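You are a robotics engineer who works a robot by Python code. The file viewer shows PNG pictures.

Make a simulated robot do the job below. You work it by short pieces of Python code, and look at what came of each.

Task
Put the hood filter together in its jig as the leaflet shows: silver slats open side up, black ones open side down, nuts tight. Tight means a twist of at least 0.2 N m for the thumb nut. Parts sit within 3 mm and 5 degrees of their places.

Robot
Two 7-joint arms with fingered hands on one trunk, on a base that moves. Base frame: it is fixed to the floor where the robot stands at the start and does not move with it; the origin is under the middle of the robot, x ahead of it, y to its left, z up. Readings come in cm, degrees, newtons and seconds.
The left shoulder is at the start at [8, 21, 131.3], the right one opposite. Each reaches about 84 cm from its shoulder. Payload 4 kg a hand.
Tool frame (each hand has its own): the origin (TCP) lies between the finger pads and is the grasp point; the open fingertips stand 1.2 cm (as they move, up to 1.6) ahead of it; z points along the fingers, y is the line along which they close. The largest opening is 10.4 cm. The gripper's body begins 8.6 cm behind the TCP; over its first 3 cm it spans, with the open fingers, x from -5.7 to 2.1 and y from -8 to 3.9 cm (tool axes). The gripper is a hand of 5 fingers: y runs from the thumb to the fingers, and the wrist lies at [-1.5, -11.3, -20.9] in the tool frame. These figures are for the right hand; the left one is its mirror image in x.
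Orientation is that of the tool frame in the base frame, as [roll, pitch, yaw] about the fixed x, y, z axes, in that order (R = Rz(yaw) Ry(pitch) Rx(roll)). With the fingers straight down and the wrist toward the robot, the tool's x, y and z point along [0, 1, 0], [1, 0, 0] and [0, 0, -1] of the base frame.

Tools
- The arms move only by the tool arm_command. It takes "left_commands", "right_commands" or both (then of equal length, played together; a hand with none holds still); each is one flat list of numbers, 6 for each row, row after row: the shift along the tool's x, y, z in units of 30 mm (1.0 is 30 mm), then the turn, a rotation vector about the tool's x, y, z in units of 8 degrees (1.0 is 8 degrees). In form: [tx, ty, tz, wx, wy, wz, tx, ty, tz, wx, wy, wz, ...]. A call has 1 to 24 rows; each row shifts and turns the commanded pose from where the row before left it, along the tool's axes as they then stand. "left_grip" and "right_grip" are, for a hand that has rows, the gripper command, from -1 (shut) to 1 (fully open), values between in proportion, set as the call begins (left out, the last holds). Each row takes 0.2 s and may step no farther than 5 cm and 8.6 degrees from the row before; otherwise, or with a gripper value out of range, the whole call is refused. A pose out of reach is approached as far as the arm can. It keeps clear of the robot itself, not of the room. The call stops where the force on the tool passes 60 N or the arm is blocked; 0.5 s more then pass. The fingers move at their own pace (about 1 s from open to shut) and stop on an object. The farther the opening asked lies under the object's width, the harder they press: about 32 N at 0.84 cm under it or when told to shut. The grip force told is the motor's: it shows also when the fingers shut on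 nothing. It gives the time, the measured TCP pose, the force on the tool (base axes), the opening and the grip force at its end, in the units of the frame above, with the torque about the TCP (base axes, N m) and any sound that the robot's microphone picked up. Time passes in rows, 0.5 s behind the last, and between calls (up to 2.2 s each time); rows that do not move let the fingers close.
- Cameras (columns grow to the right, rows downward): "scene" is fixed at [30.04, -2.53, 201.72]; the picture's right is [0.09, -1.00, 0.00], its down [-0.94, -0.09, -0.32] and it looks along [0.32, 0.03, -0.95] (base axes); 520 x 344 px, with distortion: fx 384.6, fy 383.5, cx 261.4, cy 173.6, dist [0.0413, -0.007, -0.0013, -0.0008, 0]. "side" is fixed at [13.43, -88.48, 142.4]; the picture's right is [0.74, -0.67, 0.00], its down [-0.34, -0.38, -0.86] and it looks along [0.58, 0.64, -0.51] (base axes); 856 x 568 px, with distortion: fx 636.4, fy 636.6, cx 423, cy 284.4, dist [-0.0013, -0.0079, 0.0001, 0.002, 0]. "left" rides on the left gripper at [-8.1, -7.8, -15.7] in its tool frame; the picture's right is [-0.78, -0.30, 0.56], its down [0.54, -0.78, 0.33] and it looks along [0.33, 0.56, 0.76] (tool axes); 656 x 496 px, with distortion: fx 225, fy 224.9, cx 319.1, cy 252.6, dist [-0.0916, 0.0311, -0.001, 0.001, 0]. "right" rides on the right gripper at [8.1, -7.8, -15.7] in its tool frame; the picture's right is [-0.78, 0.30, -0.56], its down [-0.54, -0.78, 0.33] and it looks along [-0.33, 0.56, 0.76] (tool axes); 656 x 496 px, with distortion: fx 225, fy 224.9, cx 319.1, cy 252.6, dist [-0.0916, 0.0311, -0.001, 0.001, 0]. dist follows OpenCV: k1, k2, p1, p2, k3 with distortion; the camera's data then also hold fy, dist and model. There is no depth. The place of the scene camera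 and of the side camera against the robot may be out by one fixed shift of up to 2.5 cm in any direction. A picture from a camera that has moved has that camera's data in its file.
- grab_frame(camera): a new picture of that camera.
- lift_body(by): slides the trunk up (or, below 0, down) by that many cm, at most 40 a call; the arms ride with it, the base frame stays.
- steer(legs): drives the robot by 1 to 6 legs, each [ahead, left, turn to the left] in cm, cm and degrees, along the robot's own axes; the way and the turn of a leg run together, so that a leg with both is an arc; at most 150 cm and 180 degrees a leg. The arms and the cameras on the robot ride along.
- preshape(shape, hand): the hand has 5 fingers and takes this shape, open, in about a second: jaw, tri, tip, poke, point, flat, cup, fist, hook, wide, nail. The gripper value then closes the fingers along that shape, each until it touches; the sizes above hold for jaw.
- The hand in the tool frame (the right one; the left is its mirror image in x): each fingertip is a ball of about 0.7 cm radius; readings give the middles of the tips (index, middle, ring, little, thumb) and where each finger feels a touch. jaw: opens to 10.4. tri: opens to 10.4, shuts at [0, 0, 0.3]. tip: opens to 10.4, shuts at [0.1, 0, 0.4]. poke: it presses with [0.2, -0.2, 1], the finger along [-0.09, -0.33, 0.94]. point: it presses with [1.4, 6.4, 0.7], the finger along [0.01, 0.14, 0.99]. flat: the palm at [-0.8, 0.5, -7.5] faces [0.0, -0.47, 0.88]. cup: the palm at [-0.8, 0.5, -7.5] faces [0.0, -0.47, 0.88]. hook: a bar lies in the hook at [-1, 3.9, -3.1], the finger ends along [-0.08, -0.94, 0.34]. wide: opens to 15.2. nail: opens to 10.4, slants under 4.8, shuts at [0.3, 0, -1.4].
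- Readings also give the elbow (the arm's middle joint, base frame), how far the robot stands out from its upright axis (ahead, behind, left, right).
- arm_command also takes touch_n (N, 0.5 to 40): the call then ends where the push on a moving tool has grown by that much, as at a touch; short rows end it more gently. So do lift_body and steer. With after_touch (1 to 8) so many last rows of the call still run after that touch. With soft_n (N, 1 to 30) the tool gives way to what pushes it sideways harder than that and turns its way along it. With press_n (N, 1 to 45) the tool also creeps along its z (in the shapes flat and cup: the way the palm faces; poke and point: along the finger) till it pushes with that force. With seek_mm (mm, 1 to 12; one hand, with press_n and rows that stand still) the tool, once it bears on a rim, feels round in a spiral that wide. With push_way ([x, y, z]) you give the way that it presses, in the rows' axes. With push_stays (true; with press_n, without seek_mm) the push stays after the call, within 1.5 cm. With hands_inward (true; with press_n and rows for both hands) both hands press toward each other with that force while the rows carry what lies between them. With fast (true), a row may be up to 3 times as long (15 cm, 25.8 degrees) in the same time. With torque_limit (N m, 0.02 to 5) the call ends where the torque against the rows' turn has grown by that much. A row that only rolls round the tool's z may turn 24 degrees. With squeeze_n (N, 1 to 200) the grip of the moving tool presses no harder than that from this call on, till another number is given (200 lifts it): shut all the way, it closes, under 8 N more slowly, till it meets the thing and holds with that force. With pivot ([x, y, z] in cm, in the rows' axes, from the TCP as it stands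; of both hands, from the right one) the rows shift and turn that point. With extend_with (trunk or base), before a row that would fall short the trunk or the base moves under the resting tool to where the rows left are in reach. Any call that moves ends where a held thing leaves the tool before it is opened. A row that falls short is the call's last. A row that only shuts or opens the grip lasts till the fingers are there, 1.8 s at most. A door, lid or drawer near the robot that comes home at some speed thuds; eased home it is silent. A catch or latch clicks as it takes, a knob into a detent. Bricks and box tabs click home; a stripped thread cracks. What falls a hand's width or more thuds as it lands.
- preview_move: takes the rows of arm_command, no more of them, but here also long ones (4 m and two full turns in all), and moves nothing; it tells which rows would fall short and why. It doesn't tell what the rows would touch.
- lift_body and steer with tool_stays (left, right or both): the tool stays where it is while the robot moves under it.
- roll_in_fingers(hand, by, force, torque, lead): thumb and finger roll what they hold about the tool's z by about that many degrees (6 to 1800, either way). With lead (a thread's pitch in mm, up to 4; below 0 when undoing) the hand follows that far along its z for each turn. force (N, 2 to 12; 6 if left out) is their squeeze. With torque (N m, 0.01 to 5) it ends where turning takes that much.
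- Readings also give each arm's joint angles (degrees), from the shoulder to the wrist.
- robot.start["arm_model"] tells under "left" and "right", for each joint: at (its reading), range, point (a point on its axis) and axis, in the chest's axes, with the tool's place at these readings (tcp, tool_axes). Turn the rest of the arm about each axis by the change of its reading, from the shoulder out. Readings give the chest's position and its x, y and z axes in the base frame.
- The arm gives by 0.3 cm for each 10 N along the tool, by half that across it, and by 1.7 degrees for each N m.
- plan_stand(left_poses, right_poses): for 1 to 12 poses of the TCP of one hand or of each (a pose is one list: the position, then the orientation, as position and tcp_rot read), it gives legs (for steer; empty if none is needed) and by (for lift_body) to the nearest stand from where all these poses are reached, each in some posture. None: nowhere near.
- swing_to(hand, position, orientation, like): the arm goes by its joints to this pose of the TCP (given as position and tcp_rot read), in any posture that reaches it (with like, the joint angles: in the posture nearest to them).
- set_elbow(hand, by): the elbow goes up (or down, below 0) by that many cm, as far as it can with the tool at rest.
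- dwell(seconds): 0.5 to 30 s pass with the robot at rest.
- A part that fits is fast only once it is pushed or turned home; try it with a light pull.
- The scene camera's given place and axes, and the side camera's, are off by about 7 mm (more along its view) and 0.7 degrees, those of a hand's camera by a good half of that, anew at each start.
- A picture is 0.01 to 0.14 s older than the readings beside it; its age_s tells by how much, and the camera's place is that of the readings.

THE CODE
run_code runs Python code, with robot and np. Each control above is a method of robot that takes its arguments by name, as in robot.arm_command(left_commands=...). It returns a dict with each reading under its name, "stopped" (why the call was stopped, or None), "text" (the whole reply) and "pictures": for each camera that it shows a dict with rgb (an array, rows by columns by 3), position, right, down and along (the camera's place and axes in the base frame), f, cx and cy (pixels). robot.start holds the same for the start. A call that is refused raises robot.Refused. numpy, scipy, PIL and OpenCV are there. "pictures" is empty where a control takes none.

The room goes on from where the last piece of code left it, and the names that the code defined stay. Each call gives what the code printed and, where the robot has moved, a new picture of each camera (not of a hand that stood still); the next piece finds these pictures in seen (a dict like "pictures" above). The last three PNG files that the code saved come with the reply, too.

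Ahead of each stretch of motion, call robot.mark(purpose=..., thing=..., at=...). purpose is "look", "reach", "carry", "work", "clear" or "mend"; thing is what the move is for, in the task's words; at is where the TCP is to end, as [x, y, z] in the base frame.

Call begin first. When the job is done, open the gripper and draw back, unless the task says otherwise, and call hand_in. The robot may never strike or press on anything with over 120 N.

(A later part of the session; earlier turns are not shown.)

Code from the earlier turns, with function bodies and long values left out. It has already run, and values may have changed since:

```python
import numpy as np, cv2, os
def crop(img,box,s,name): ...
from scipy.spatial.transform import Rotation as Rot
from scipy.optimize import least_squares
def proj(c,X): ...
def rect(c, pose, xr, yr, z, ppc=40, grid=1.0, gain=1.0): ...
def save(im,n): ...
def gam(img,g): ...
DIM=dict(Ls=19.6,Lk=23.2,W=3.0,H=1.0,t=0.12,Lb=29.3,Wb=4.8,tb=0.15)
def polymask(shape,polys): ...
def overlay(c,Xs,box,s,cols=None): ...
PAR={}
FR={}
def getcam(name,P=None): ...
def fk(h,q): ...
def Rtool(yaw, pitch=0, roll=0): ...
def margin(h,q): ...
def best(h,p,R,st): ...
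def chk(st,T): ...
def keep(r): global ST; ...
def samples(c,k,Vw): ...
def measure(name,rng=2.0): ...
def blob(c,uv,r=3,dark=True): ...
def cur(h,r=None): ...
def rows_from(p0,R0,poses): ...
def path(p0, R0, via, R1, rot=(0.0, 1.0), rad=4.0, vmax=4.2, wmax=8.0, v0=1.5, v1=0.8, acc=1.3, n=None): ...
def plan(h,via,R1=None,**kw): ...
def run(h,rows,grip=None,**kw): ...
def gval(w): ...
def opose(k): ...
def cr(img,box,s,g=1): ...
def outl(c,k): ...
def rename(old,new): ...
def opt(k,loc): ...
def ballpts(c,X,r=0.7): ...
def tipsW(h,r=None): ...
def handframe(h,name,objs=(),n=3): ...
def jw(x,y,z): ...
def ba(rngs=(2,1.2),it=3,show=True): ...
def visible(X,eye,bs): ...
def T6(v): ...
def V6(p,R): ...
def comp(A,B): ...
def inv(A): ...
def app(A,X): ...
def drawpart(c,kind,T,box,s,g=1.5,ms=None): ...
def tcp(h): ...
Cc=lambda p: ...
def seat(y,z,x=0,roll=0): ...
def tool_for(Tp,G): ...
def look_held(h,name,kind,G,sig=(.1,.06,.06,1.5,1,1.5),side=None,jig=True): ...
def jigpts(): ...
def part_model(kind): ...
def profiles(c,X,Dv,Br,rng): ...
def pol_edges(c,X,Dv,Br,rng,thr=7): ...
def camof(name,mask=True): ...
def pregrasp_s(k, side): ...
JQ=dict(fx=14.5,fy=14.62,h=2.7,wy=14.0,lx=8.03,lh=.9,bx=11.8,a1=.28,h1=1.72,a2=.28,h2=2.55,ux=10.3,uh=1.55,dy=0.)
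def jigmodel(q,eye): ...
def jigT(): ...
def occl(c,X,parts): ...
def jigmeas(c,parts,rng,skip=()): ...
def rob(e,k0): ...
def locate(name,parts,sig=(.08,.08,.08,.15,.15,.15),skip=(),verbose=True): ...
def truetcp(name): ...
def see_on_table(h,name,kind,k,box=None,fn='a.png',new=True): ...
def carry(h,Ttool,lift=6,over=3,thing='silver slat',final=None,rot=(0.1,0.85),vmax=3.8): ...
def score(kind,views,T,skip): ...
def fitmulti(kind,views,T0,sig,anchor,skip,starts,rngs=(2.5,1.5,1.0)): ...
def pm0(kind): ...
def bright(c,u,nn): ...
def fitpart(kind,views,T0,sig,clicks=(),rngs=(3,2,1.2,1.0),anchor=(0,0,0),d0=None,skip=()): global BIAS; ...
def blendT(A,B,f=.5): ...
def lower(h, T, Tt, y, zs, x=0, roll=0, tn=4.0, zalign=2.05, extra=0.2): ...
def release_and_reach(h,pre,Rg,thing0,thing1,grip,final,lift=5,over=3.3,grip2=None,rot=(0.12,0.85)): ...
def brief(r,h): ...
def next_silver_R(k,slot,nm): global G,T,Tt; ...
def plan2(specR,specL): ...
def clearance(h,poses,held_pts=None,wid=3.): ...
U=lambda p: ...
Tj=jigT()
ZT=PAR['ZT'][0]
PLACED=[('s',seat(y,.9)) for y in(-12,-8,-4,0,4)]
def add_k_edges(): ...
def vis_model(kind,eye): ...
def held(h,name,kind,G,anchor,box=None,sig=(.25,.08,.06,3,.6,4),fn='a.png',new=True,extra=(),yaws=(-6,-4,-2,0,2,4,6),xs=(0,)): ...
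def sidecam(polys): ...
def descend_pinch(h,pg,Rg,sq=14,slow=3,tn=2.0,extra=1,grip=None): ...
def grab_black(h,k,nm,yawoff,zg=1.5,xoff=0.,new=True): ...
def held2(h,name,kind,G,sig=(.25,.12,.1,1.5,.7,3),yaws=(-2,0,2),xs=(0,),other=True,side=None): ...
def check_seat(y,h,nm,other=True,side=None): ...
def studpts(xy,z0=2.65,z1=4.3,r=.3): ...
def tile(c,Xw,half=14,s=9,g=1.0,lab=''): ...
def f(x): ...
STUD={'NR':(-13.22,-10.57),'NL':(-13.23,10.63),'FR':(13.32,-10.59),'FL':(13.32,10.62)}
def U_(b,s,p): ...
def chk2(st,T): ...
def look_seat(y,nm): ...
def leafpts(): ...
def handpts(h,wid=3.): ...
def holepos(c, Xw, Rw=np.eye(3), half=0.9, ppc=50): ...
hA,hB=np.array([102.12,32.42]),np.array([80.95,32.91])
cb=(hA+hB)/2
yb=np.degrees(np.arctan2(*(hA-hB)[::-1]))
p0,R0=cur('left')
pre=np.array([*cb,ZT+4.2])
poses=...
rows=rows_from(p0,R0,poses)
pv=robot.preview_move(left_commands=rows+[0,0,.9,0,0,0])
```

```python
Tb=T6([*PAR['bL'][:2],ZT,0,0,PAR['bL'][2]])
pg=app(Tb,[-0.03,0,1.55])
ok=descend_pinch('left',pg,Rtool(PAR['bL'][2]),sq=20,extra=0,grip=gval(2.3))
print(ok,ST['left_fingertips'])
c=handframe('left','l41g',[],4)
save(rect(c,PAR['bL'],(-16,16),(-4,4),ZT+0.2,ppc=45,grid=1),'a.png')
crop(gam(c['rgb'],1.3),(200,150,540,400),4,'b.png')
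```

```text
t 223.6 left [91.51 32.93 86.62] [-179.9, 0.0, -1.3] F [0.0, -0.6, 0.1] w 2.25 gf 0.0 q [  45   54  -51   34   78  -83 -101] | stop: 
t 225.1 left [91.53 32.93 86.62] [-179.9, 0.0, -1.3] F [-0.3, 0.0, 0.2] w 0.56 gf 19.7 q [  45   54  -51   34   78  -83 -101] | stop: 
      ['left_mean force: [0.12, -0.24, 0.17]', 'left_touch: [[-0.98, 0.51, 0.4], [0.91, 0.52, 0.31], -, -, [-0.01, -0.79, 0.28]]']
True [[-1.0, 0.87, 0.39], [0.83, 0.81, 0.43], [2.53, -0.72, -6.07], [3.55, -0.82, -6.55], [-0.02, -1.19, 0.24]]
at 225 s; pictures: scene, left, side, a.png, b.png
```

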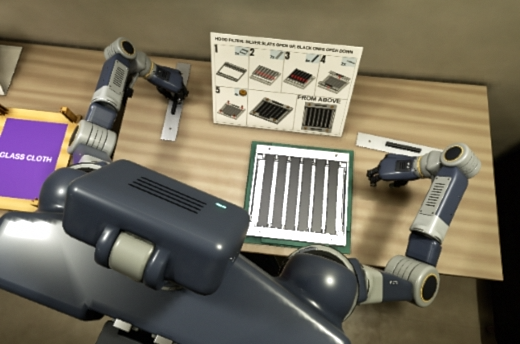

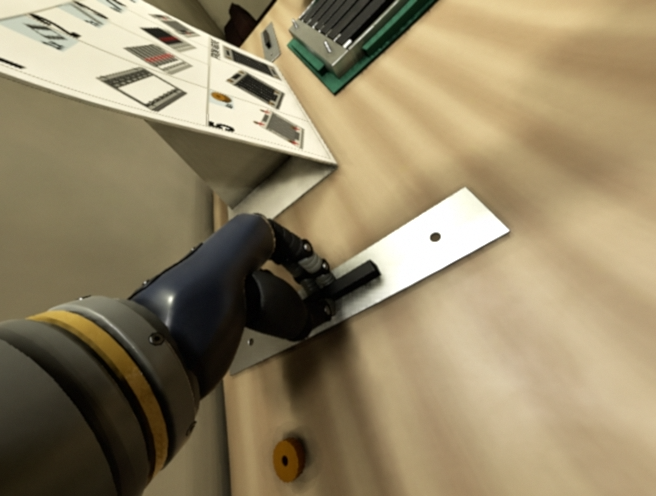

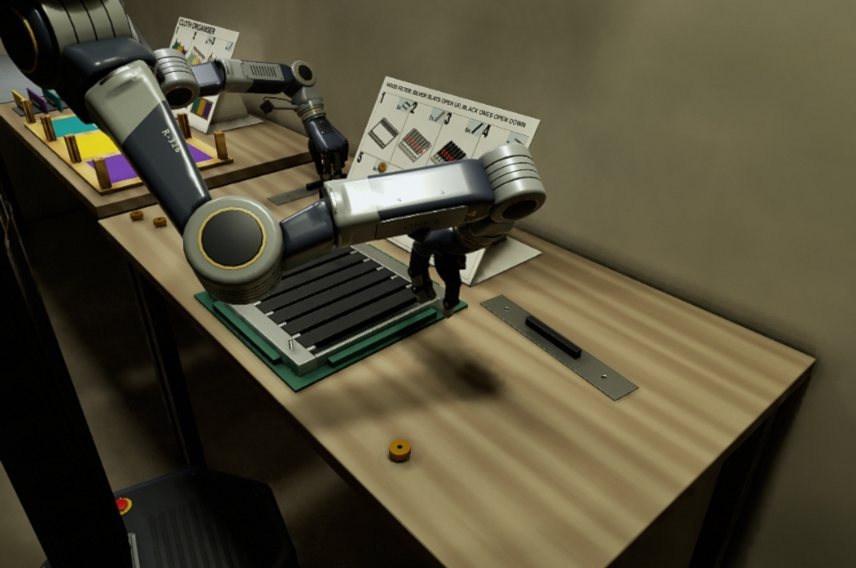

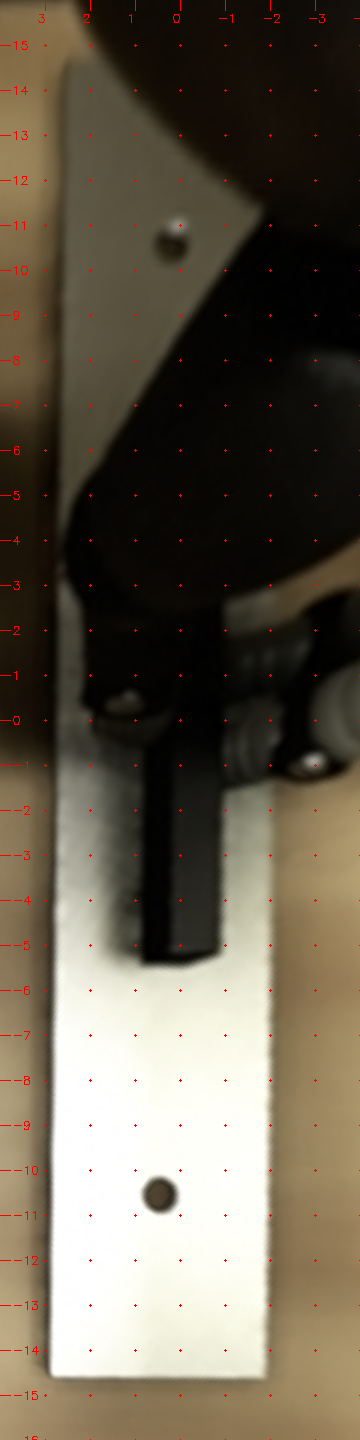

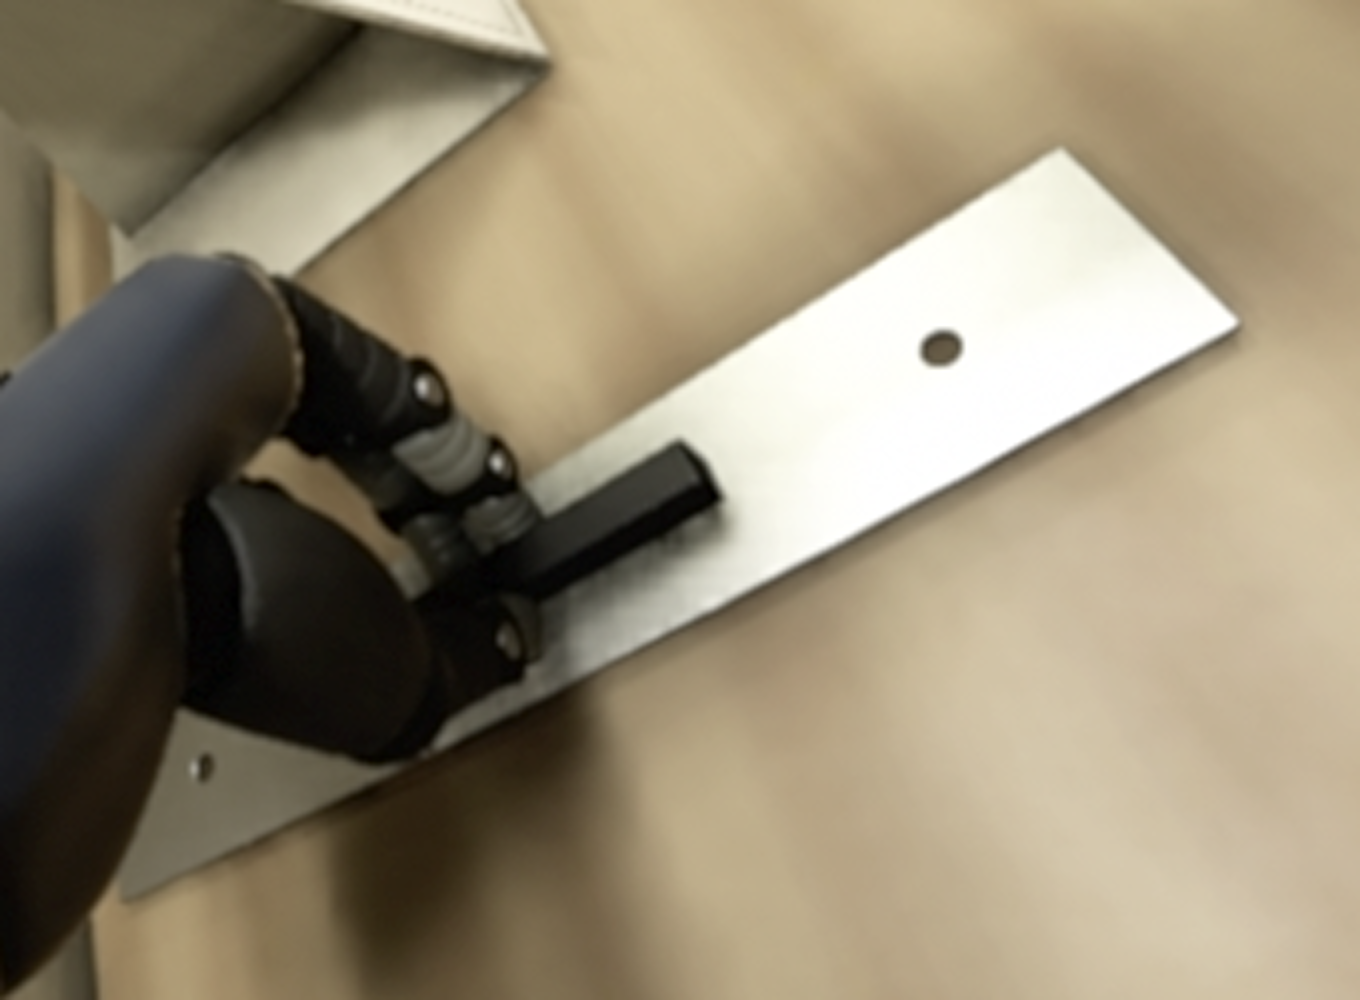

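```python
BL_,BW_,BT_,HP_=14.6,2.4,0.2,10.6
def barmodel(eye):
    X=[];Dv=[];Br=[];tg=[];pol=[]
    def seg(a,b,br,n,t,p):
        for l in np.linspace(0,1,n): X.append(np.array(a,float)*(1-l)+np.array(b)*l);Dv.append(np.subtract(b,a)/np.linalg.norm(np.subtract(b,a)));Br.append(br);tg.append(t);pol.append(p)
    for s in(-1,1):
        seg((-BL_+.4,s*BW_,BT_),(BL_-.4,s*BW_,BT_),(0,-s,0),70,0,0)
        seg((s*BL_,-BW_+.3,BT_),(s*BL_,BW_-.3,BT_),(-s,0,0),16,1,0)
        for a in np.linspace(0,2*np.pi,20,endpoint=False):
            n_=np.array([np.cos(a),np.sin(a),0]); p=np.array([s*HP_,0,BT_])+.4*n_; e=eye-p
            if (e[:2]@n_[:2])/e[2]>-0.35: X.append(p);Dv.append([-n_[1],n_[0],0]);Br.append(n_);tg.append(2);pol.append(0)
        z=BT_ if eye[1]*s>0.55 else 1.55
        seg((-5.1,s*.55,z),(5.1,s*.55,z),(0,s,0),24,3,1)
        z=BT_ if eye[0]*s>5.45 else 1.55
        seg((s*5.45,-.3,z),(s*5.45,.3,z),(s,0,0),4,4,1)
    X=np.array(X); v=visible(X,eye,np.array([[-5.4,5.4,-.5,.5,.22,1.5]]))
    return X[v],np.array(Dv,float)[v],np.array(Br,float)[v],np.array(tg)[v],np.array(pol)[v]
def any_edges(c,X,Dv,Br,pol,rng,thr=7):
    u,nn,ok,g0,sg=profiles(c,X,Dv,Br,rng); g=np.where(pol[:,None]>0,g0,abs(g0))
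    pk=np.zeros_like(g,bool); pk[:,1:-1]=(g[:,1:-1]>=g[:,:-2])&(g[:,1:-1]>g[:,2:])&(g[:,1:-1]>thr)
    sc=np.sqrt(np.abs(g))*pk*np.exp(-0.5*(sg/(rng*0.9))**2); i=sc.argmax(1); r=np.arange(len(i)); ok&=sc[r,i]>0
    i=np.clip(i,1,len(sg)-2); a,b,cc=g[r,i-1],g[r,i],g[r,i+1]; off=sg[i]+0.125*np.clip(0.5*(a-cc)/(a-2*b+cc-1e-9),-1,1)
    nn2=nn*np.sign(g0[r,i]+1e-9)[:,None]
    return u+off[:,None]*nn,nn2,ok,np.sqrt(np.minimum(b,60).clip(0))
def barfit(views,T0,sig,rngs=(3,2,1.2,1.),d0=None,anchor=(0,0,1.2),clicks=()):
    an=np.array(anchor,float)
    def TT(d):
        R=Rot.from_rotvec(np.radians(d[3:6])).as_matrix(); return comp(T0,(d[:3]+an-R@an,R))
    def rs(d,ms,k0,wc=.7):
        T=TT(d); r=[d[:6]/np.array(sig)*0.5,(d[6::2]-.05)/.2*.5,(d[7::2]-.2)/.2*.5]
        for c,x,u in clicks: r.append((proj(c,app(T,x))-u)*wc)
        for i,(c,x,u,nn,tg,br,w) in enumerate(ms):
            e=((proj(c,app(T,x))-u)*nn).sum(1)-d[6+2*i]-d[7+2*i]*br; r.append(rob(e,k0)*np.array([.35,.6,.7,.25,.3])[tg]*np.clip(w/5,.4,1))
        return np.concatenate(r)
    d=np.r_[np.zeros(6) if d0 is None else d0,[.05,.2]*len(views)]
    if clicks: d=least_squares(rs,d,args=([],1,1.)).x
    for rng in rngs:
        T=TT(d);ms=[]
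        for c in views:
            X,Dv,Br,tg,pol=barmodel(app(inv(T),c['t'])); u,nn,ok,w=any_edges(c,app(T,X),Dv@T[1].T,Br@T[1].T,pol,rng)
            ms.append((c,X[ok],u[ok],nn[ok],tg[ok],bright(c,u[ok],nn[ok]),w[ok]))
        d=least_squares(rs,d,args=(ms,0.35*rng)).x
    T=TT(d);sc=0
    for c,x,u,nn,tg,br,w in ms: sc+=(w*(abs(((proj(c,app(T,x))-u)*nn).sum(1)-.15)<.5)).sum()
    return T,d,ms,sc
def drawbar(c,T,box=None,s=None,g=1.3,extra=()):
    X=barmodel(app(inv(T),c['t']))[0]; Xw=app(T,X)
    if box is None:
        u=proj(c,Xw); box=(max(0,int(u[:,0].min()-12)),max(0,int(u[:,1].min()-12)),min(c['rgb'].shape[1],int(u[:,0].max()+12)),min(c['rgb'].shape[0],int(u[:,1].max()+12)))
    if s is None: s=int(1500/max(box[2]-box[0],box[3]-box[1]))
    c=dict(c);c['rgb']=gam(c['rgb'],g)
    return overlay(c,[Xw]+list(extra),box,s,[(255,0,0)]+[(0,255,0)]*len(extra))
c=getcam('l41g')
T,d,ms,sc=barfit([c],comp(Tb,T6([0,.3,0,0,0,-.6])),[.3,.3,.05,.1,.05,1.]);print(d,V6(*T),sc,len(ms[0][1]))
Gb=comp(inv(FR['l41g']['tcp']),T);print(V6(*Gb))
save(drawbar(c,T),'a.png')
def barseat(side,z,dx=0,dy=0,dyaw=0):
    a,b=(np.array(STUD[side+'R']),np.array(STUD[side+'L'])); m=(a+b)/2
    return comp(Tj,T6([m[0]+dx,m[1]+dy,z,0,0,np.degrees(np.arctan2(*(b-a)[::-1]))+dyaw]))
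Tt_=tool_for(barseat('F',5.3),Gb);print(V6(*Tt_))
p0,R0=cur('left');tgt,Rg=Tt_
poses=path(p0,R0,[p0+[0,0,6.5],np.array([73,30,94.]),np.array([73.5,0,94.5]),tgt+[0,0,2.6],tgt],Rg,rot=(0.1,.62),rad=[4,9,5,2.3],v0=.6,v1=.5,vmax=3.5,acc=1.0)
hb=app(Gb,np.array([[x,y,0.1] for x in np.linspace(-14.6,14.6,20) for y in(-2.4,2.4)]))
print(len(poses),[float(clearance('left',[T_],hb,1.2)) for T_ in poses])
rows=rows_from(p0,R0,poses); pv=robot.preview_move(left_commands=rows);print(pv['text'][:400])
```

```text
[ 0.02  0.01 -0.    0.01  0.   -0.12  0.01  0.16] [91.56 32.98 84.98  0.01  0.   -2.04] 927.8114397491513 149
[  0.03  -0.04   1.64 179.91  -0.     0.74]
[  75.42  -10.01   91.92 -179.91   -0.     89.38]
23 [9.5, 9.5, 9.2, 9.3, 10.0, 11.0, 11.5, 11.8, 11.9, 11.6, 11.2, 10.7, 10.4, 10.6, 10.7, 10.6, 10.5, 10.2, 9.8, 9.1, 8.5, 7.6, 7.2]
every row is in reach
left fingertips at the last pose, as now bent (base frame): [[76.2, -11.0, 91.6], [76.3, -9.2, 91.6], [74.7, -7.5, 98.1], [74.6, -6.4, 98.5], [74.2, -10.0, 91.7]]
at 225 s; pictures: scene, side, a.png
```

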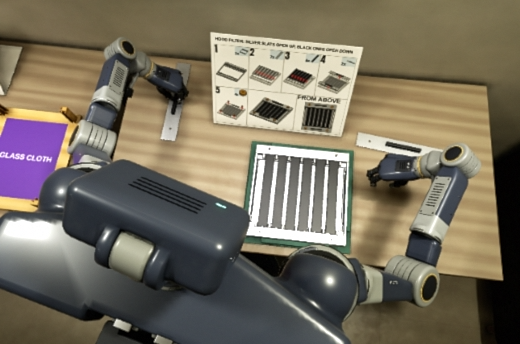

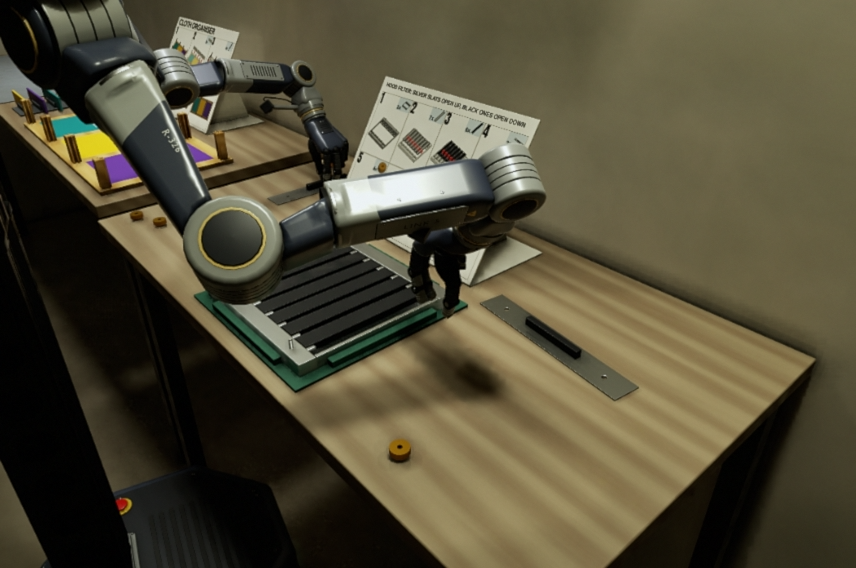

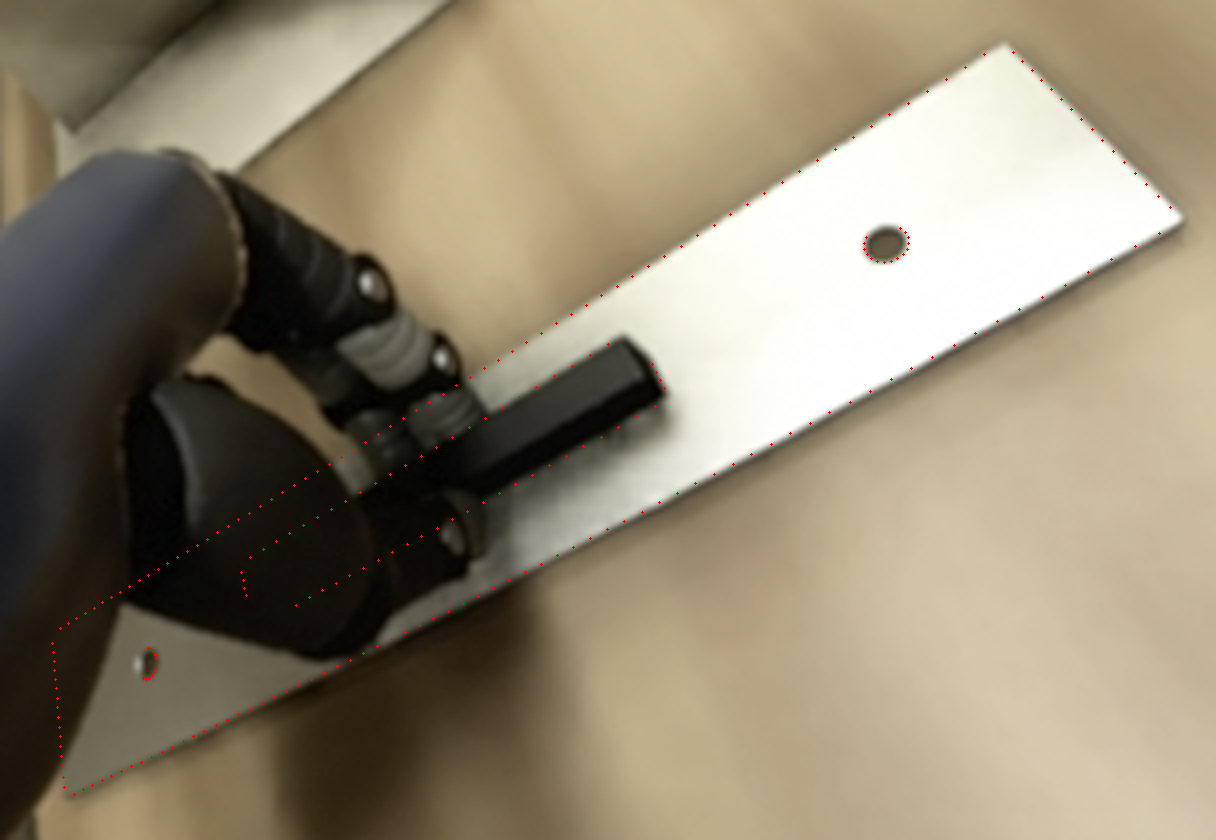

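```python
robot.mark(purpose='carry',thing='bar',at=[75.4,-10,89.2])
r=run('left',rows);print(ST['left_elbow'])
def barmask(h):
    P=np.array([(0,290),(140,285),(205,238),(245,208),(275,215),(310,240),(336,268),(340,312),(318,332),(300,344),(275,340),(246,331),(238,356),(225,385),(190,460),(150,496),(0,496)],float)
    if h=='right': P[:,0]=656-P[:,0]
    return polymask((496,656),[P.astype(int).tolist()])
def heldbar(h,name,G,other=True,sig=(.2,.12,.12,3,1.5,2),new=True,extra=(),starts=((0,0,0),)):
    o='left' if h=='right' else 'right'
    if new:
        handframe(h,name,[],4); FR[name]['mask']=barmask(h)
        if other: handframe(o,name+'o',[],4)
    Tn=comp(FR[name]['tcp'],G); cs=[locate(name,PLACED+[('b',Tn)])]; Tt=truetcp(name)
    if other: cs.append(locate(name+'o',PLACED+[('b',Tn)]))
    cs+=list(extra)
    out=[barfit(cs,comp(Tt,G),sig,d0=np.r_[0,0,0,s_]) for s_ in starts]; out.sort(key=lambda o:-o[3]); T,d,ms,sc=out[0]
    Tl=comp(inv(Tj),T); print('d',d,'sc',[round(o[3]) for o in out],[len(m[1]) for m in ms]); print('in jig',V6(*Tl),'holes',app(Tl,np.array([[-HP_,0,0],[HP_,0,0]])).round(2).tolist())
    st=np.vstack([app(Tj,studpts(v,z0=4.22,z1=4.22,r=.25)) for v in STUD.values()])
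    for c,fn in zip(cs,('a.png','b.png','c.png')): save(drawbar(c,T,extra=[st]),fn)
    return T,Tt,comp(inv(Tt),T)
T,Tt,G=heldbar('left','l42',Gb,starts=((0,0,0),(0,0,1.5),(0,0,-1.5),(0,1.5,0),(0,-1.5,0)))
```

```text
t 230.9 left [ 75.26 -10.1   92.09] [179.8, 0.1, 89.4] F [-0.6, 0.4, -1.4] w 0.52 gf 20.0 q [  96  -56 -100   68  -77  -56   40] | stop: 
      ['left_touch: [[-1.07, 0.38, 0.41], [0.76, 0.48, 0.38], -, -, [-0.02, -0.7, 0.28]]']
[37.94, 7.11, 113.6]
locate l42 [ 0.02  0.05  0.08  0.02 -0.02  0.06] n 72 med 0.21
locate l42o [ 0.05  0.04 -0.07  0.03  0.19  0.01] n 189 med 0.18
d [ 0.06  0.06 -0.04  2.66  1.55 -0.99  0.06  0.24 -0.03  0.18] sc [1152, 1152, 1151, 1151, 981] [153, 117]
in jig [13.06 -0.01  5.34  2.35  1.62 89.01] holes [[12.88, -10.6, 5.64], [13.24, 10.58, 5.04]]
at 231 s; pictures: scene, left, side, a.png, b.png
```

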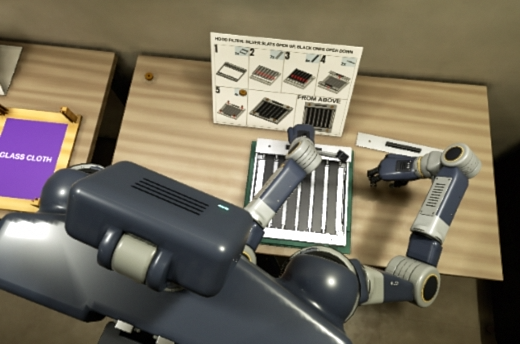

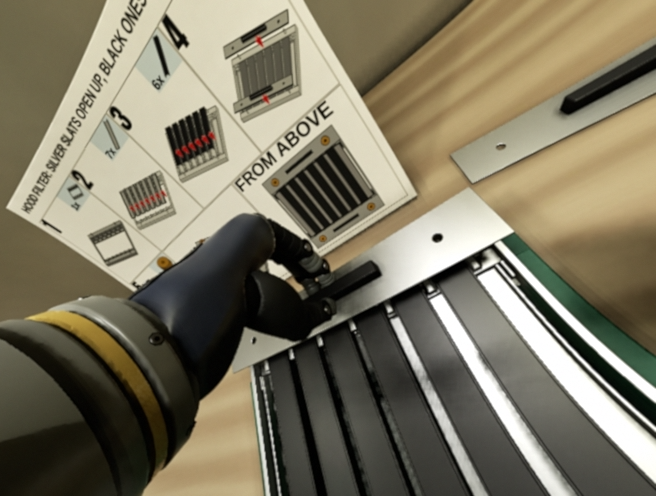

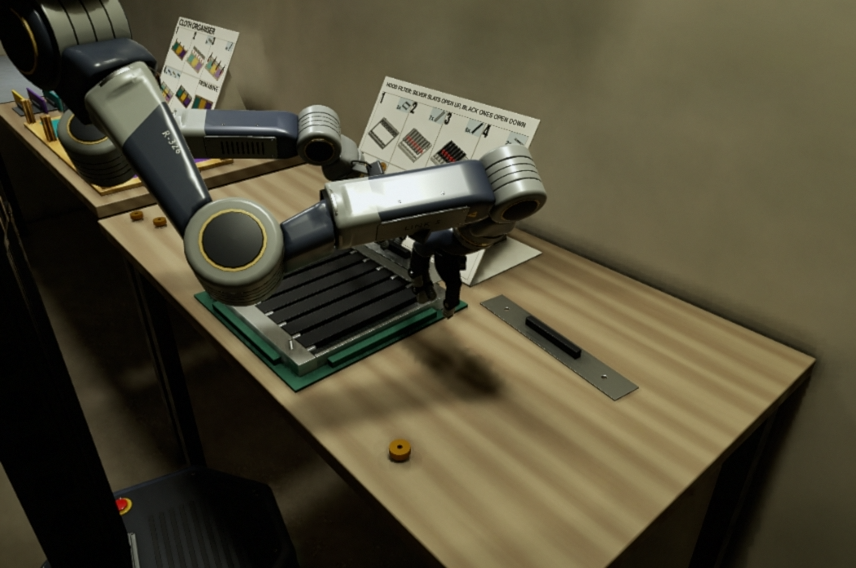

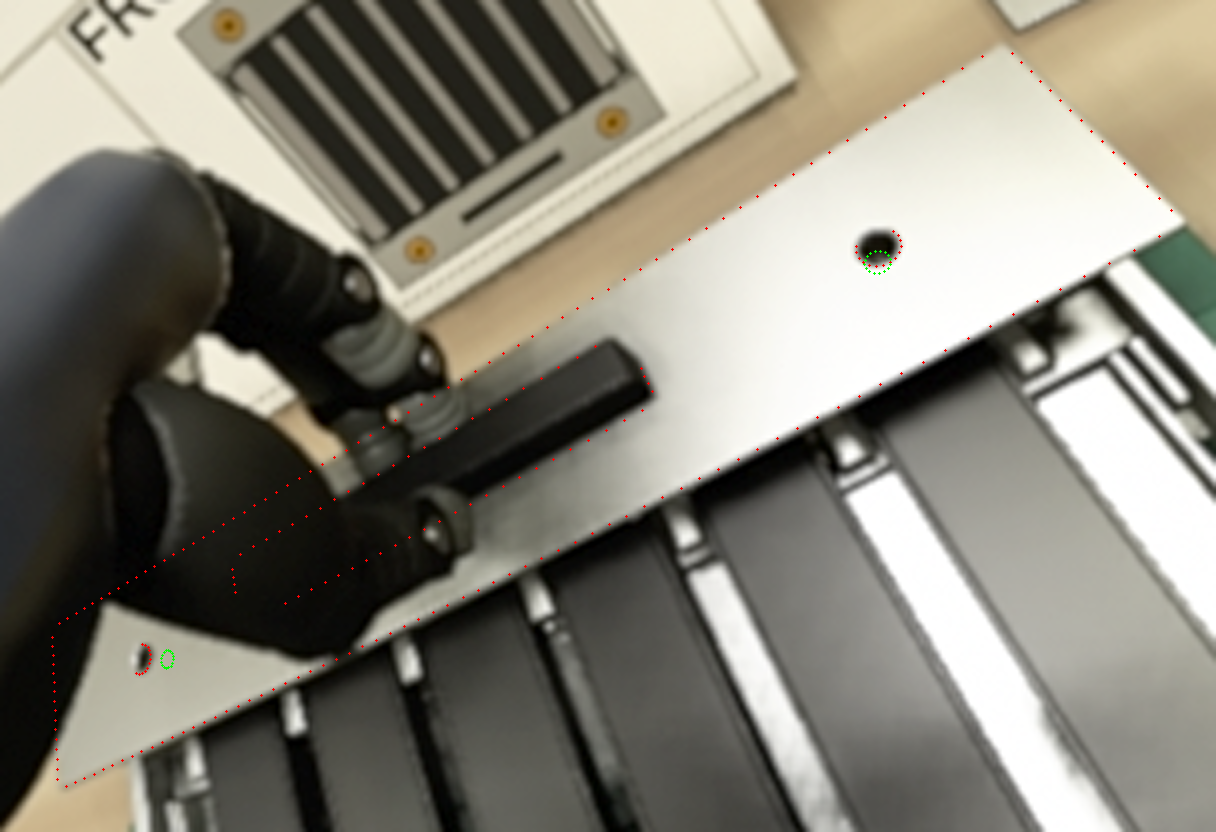

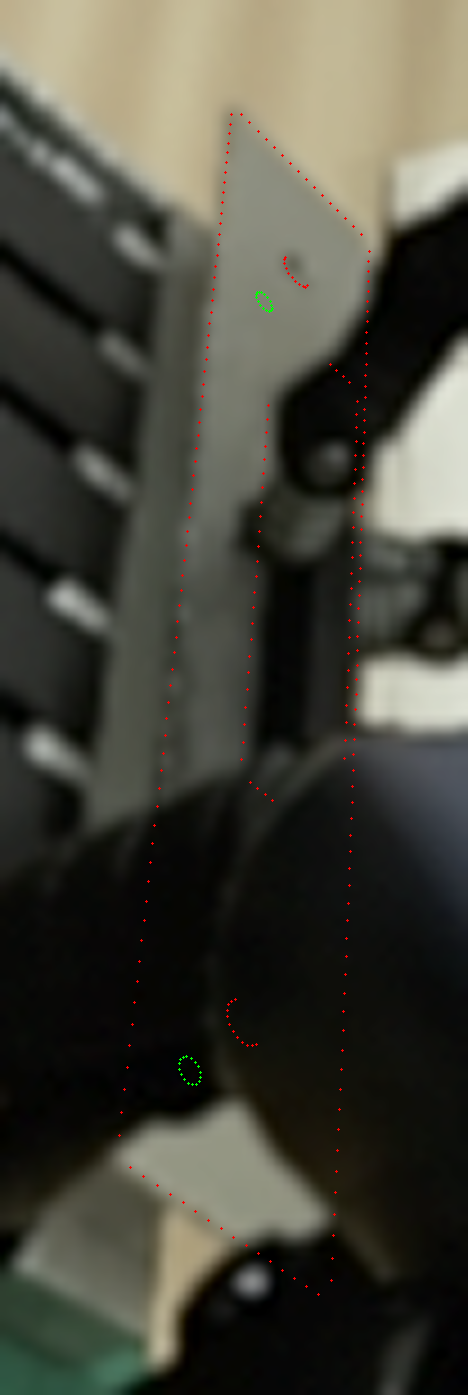

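```python
handframe('left','l42b',[],10); FR['l42b']['mask']=barmask('left'); PAR['e_l42b']=PAR['e_l42'].copy(); c=getcam('l42b')
def holezoom(c,T,key,sgn,half=12,s=30,g=1.6):
    Xh=app(T,np.array([[sgn*HP_+.4*np.cos(a),.4*np.sin(a),BT_] for a in np.linspace(0,6.283,24)]))
    Xs=app(Tj,studpts(STUD[key],z0=4.22,z1=4.22,r=.24))
    u=proj(c,Xh.mean(0)); x0,y0=int(u[0])-half,int(u[1])-half; c=dict(c);c['rgb']=gam(c['rgb'],g)
    b=(x0,y0,x0+2*half,y0+2*half); im=overlay(c,[],b,s)
    for X,col in((Xh,(255,0,0)),(Xs,(0,255,0))):
        for q in (proj(c,X)-[x0,y0]+.5)*s-.5: cv2.circle(im,(int(round(q[0])),int(round(q[1]))),2,col,-1)
    return im
save(np.hstack([holezoom(c,T,'FR',-1),holezoom(c,T,'FL',1)]),'a.png')
save(rect(c,PAR['jig'],(4,14),(-15,15),ZT+2.44,ppc=50,grid=1,gain=1.3),'b.png')
ims=[rect(getcam(n),PAR['jig'],(4,16),(-15,15),ZT+2.44,ppc=50,grid=1,gain=1.3) for n in('l42o','c40r')]
save(np.vstack(ims),'c.png')
```

```text
at 231 s; pictures: a.png, b.png, c.png
```

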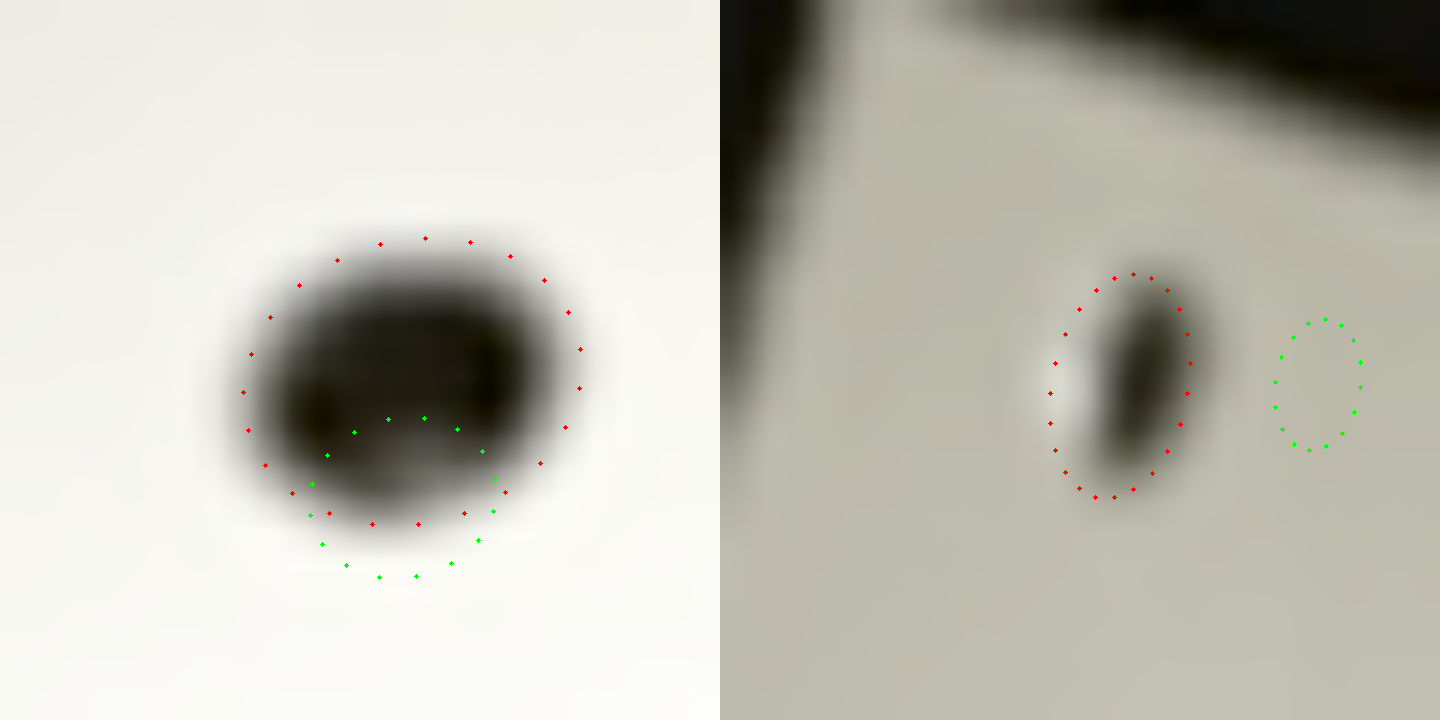

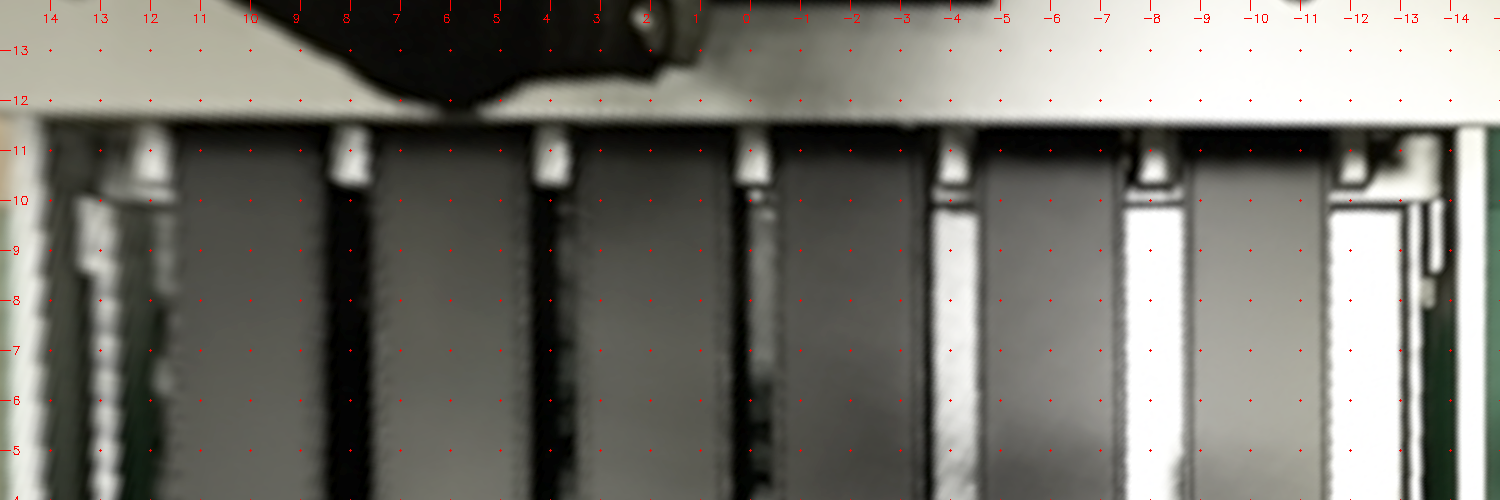

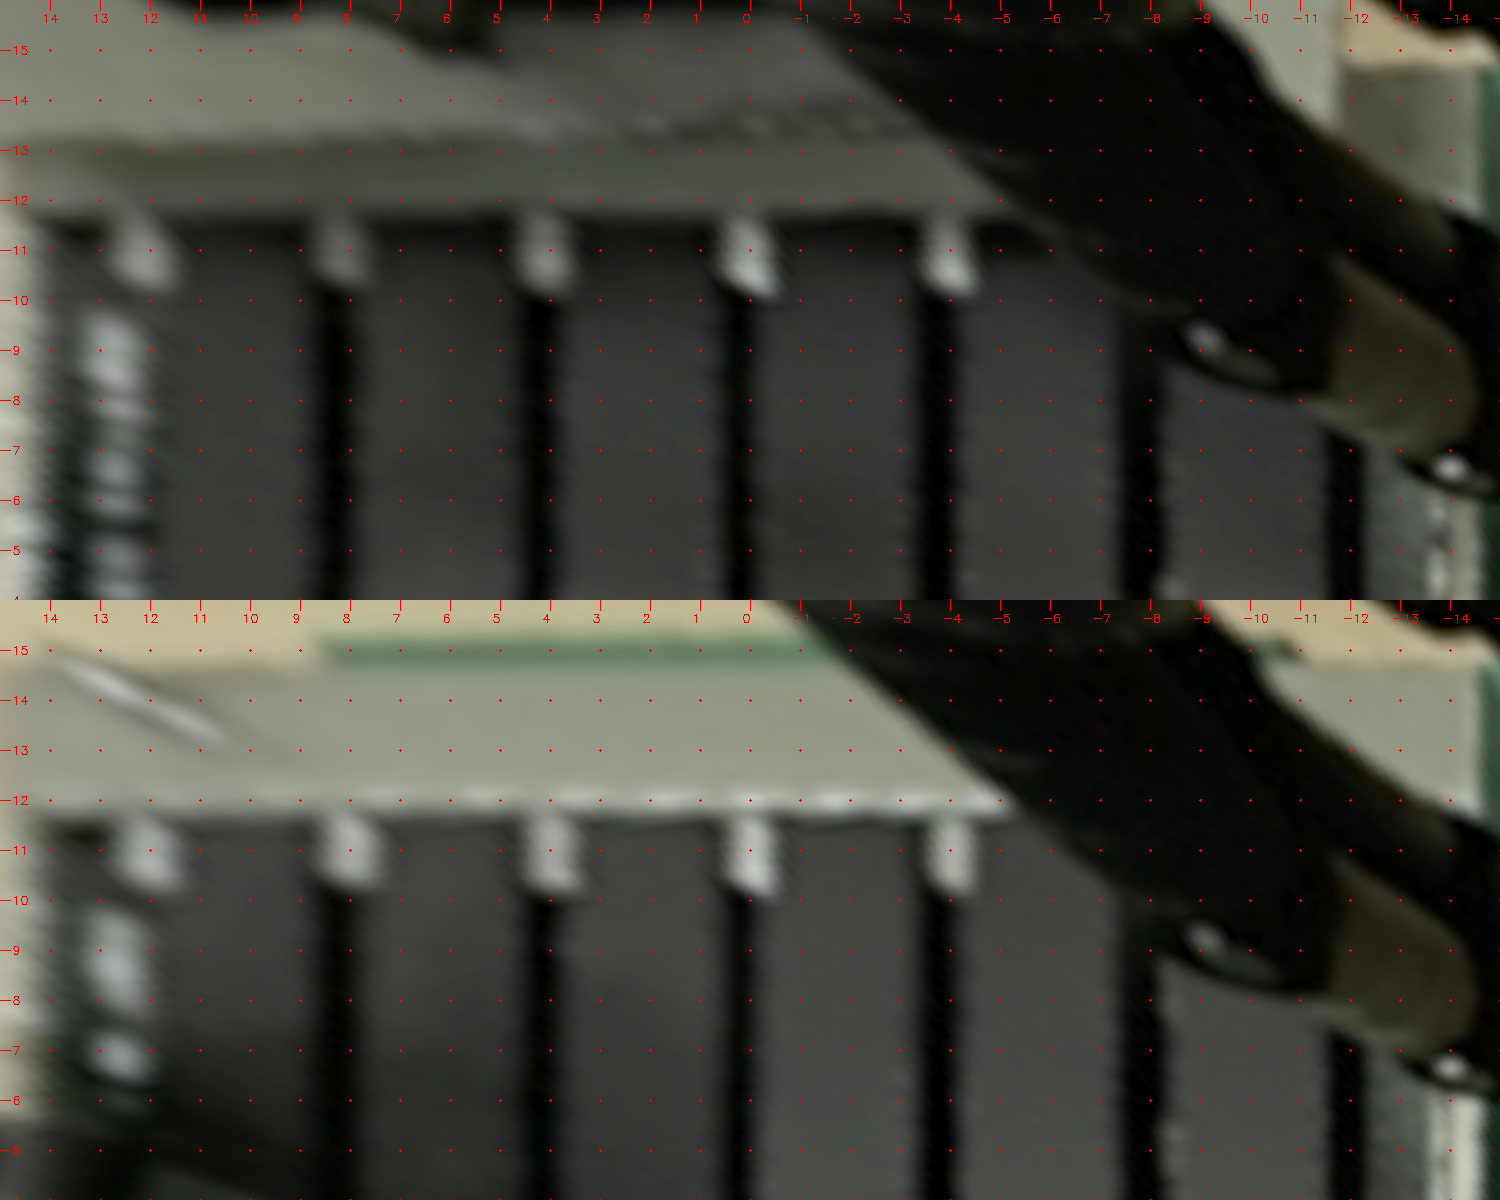

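```python
def barlower(h,T,Tt,side,z1,zalign=4.6,pitch=0.,roll=0.,dx=0.,dy=0.,dyaw=0.,tn=3.,flip=False):
    G=comp(inv(Tt),T); z0=V6(*comp(inv(Tj),T))[2]
    S=comp(barseat(side,zalign,dx,dy,dyaw),T6([0,0,0,roll,pitch,0])); A=tool_for(S,G)
    n=max(3,int(np.ceil(max((z0-zalign)/0.3,np.degrees(np.linalg.norm(Rot.from_matrix(Tt[1].T@A[1]).as_rotvec()))/1.2))))
    poses=[]
    for i in range(1,n+1):
        f=min(1,i/(n-0.8)); p,R=blendT(Tt,A,f); p[2]=Tt[0][2]+(A[0][2]-Tt[0][2])*i/n; poses.append((p,R))
    z=zalign
    while z>z1+1e-6:
        z-=min(0.14,z-z1); poses.append((A[0]+[0,0,z-zalign],A[1]))
    return run(h,rows_from(Tt[0],Tt[1],poses),touch_n=tn)
r=barlower('left',T,Tt,'F',3.75,zalign=4.7,pitch=-0.3,roll=0.7,dx=-0.05,tn=3)
T,Tt,G=heldbar('left','l43',G,sig=(.15,.1,.1,2,2,1.5),starts=((0,0,0),(0,0,1),(0,0,-1),(0,1.5,0),(0,-1.5,0)))
c=getcam('l43');save(np.hstack([holezoom(c,T,'FR',-1),holezoom(c,T,'FL',1)]),'c.png');print(ST['left_wrist_torque'])
```

```text
t 233.2 left [ 75.52 -10.19  90.38] [178.3, -1.8, 90.3] F [-0.4, -1.4, -0.7] w 0.52 gf 19.7 q [  96  -54 -102   64  -81  -55   46] | stop: 
      ['left_touch: [[-1.0, 0.34, 0.38], [0.77, 0.47, 0.44], -, -, [-0.1, -0.65, 0.3]]']
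locate l43 [-0.1   0.11  0.11 -0.05 -0.09 -0.  ] n 47 med 0.14
locate l43o [ 0.04  0.03 -0.02  0.05  0.15  0.02] n 167 med 0.17
d [-0.06 -0.01  0.05 -0.01  0.45  0.51  0.07  0.26  0.06  0.24] sc [1167, 1167, 1165, 1165, 1071] [154, 103]
in jig [13.35  0.07  3.73  0.89  0.08 90.51] holes [[13.45, -10.53, 3.74], [13.26, 10.67, 3.71]]
[0.0, 0.0, 0.0]
at 233 s; pictures: scene, left, side, a.png, b.png, c.png
```

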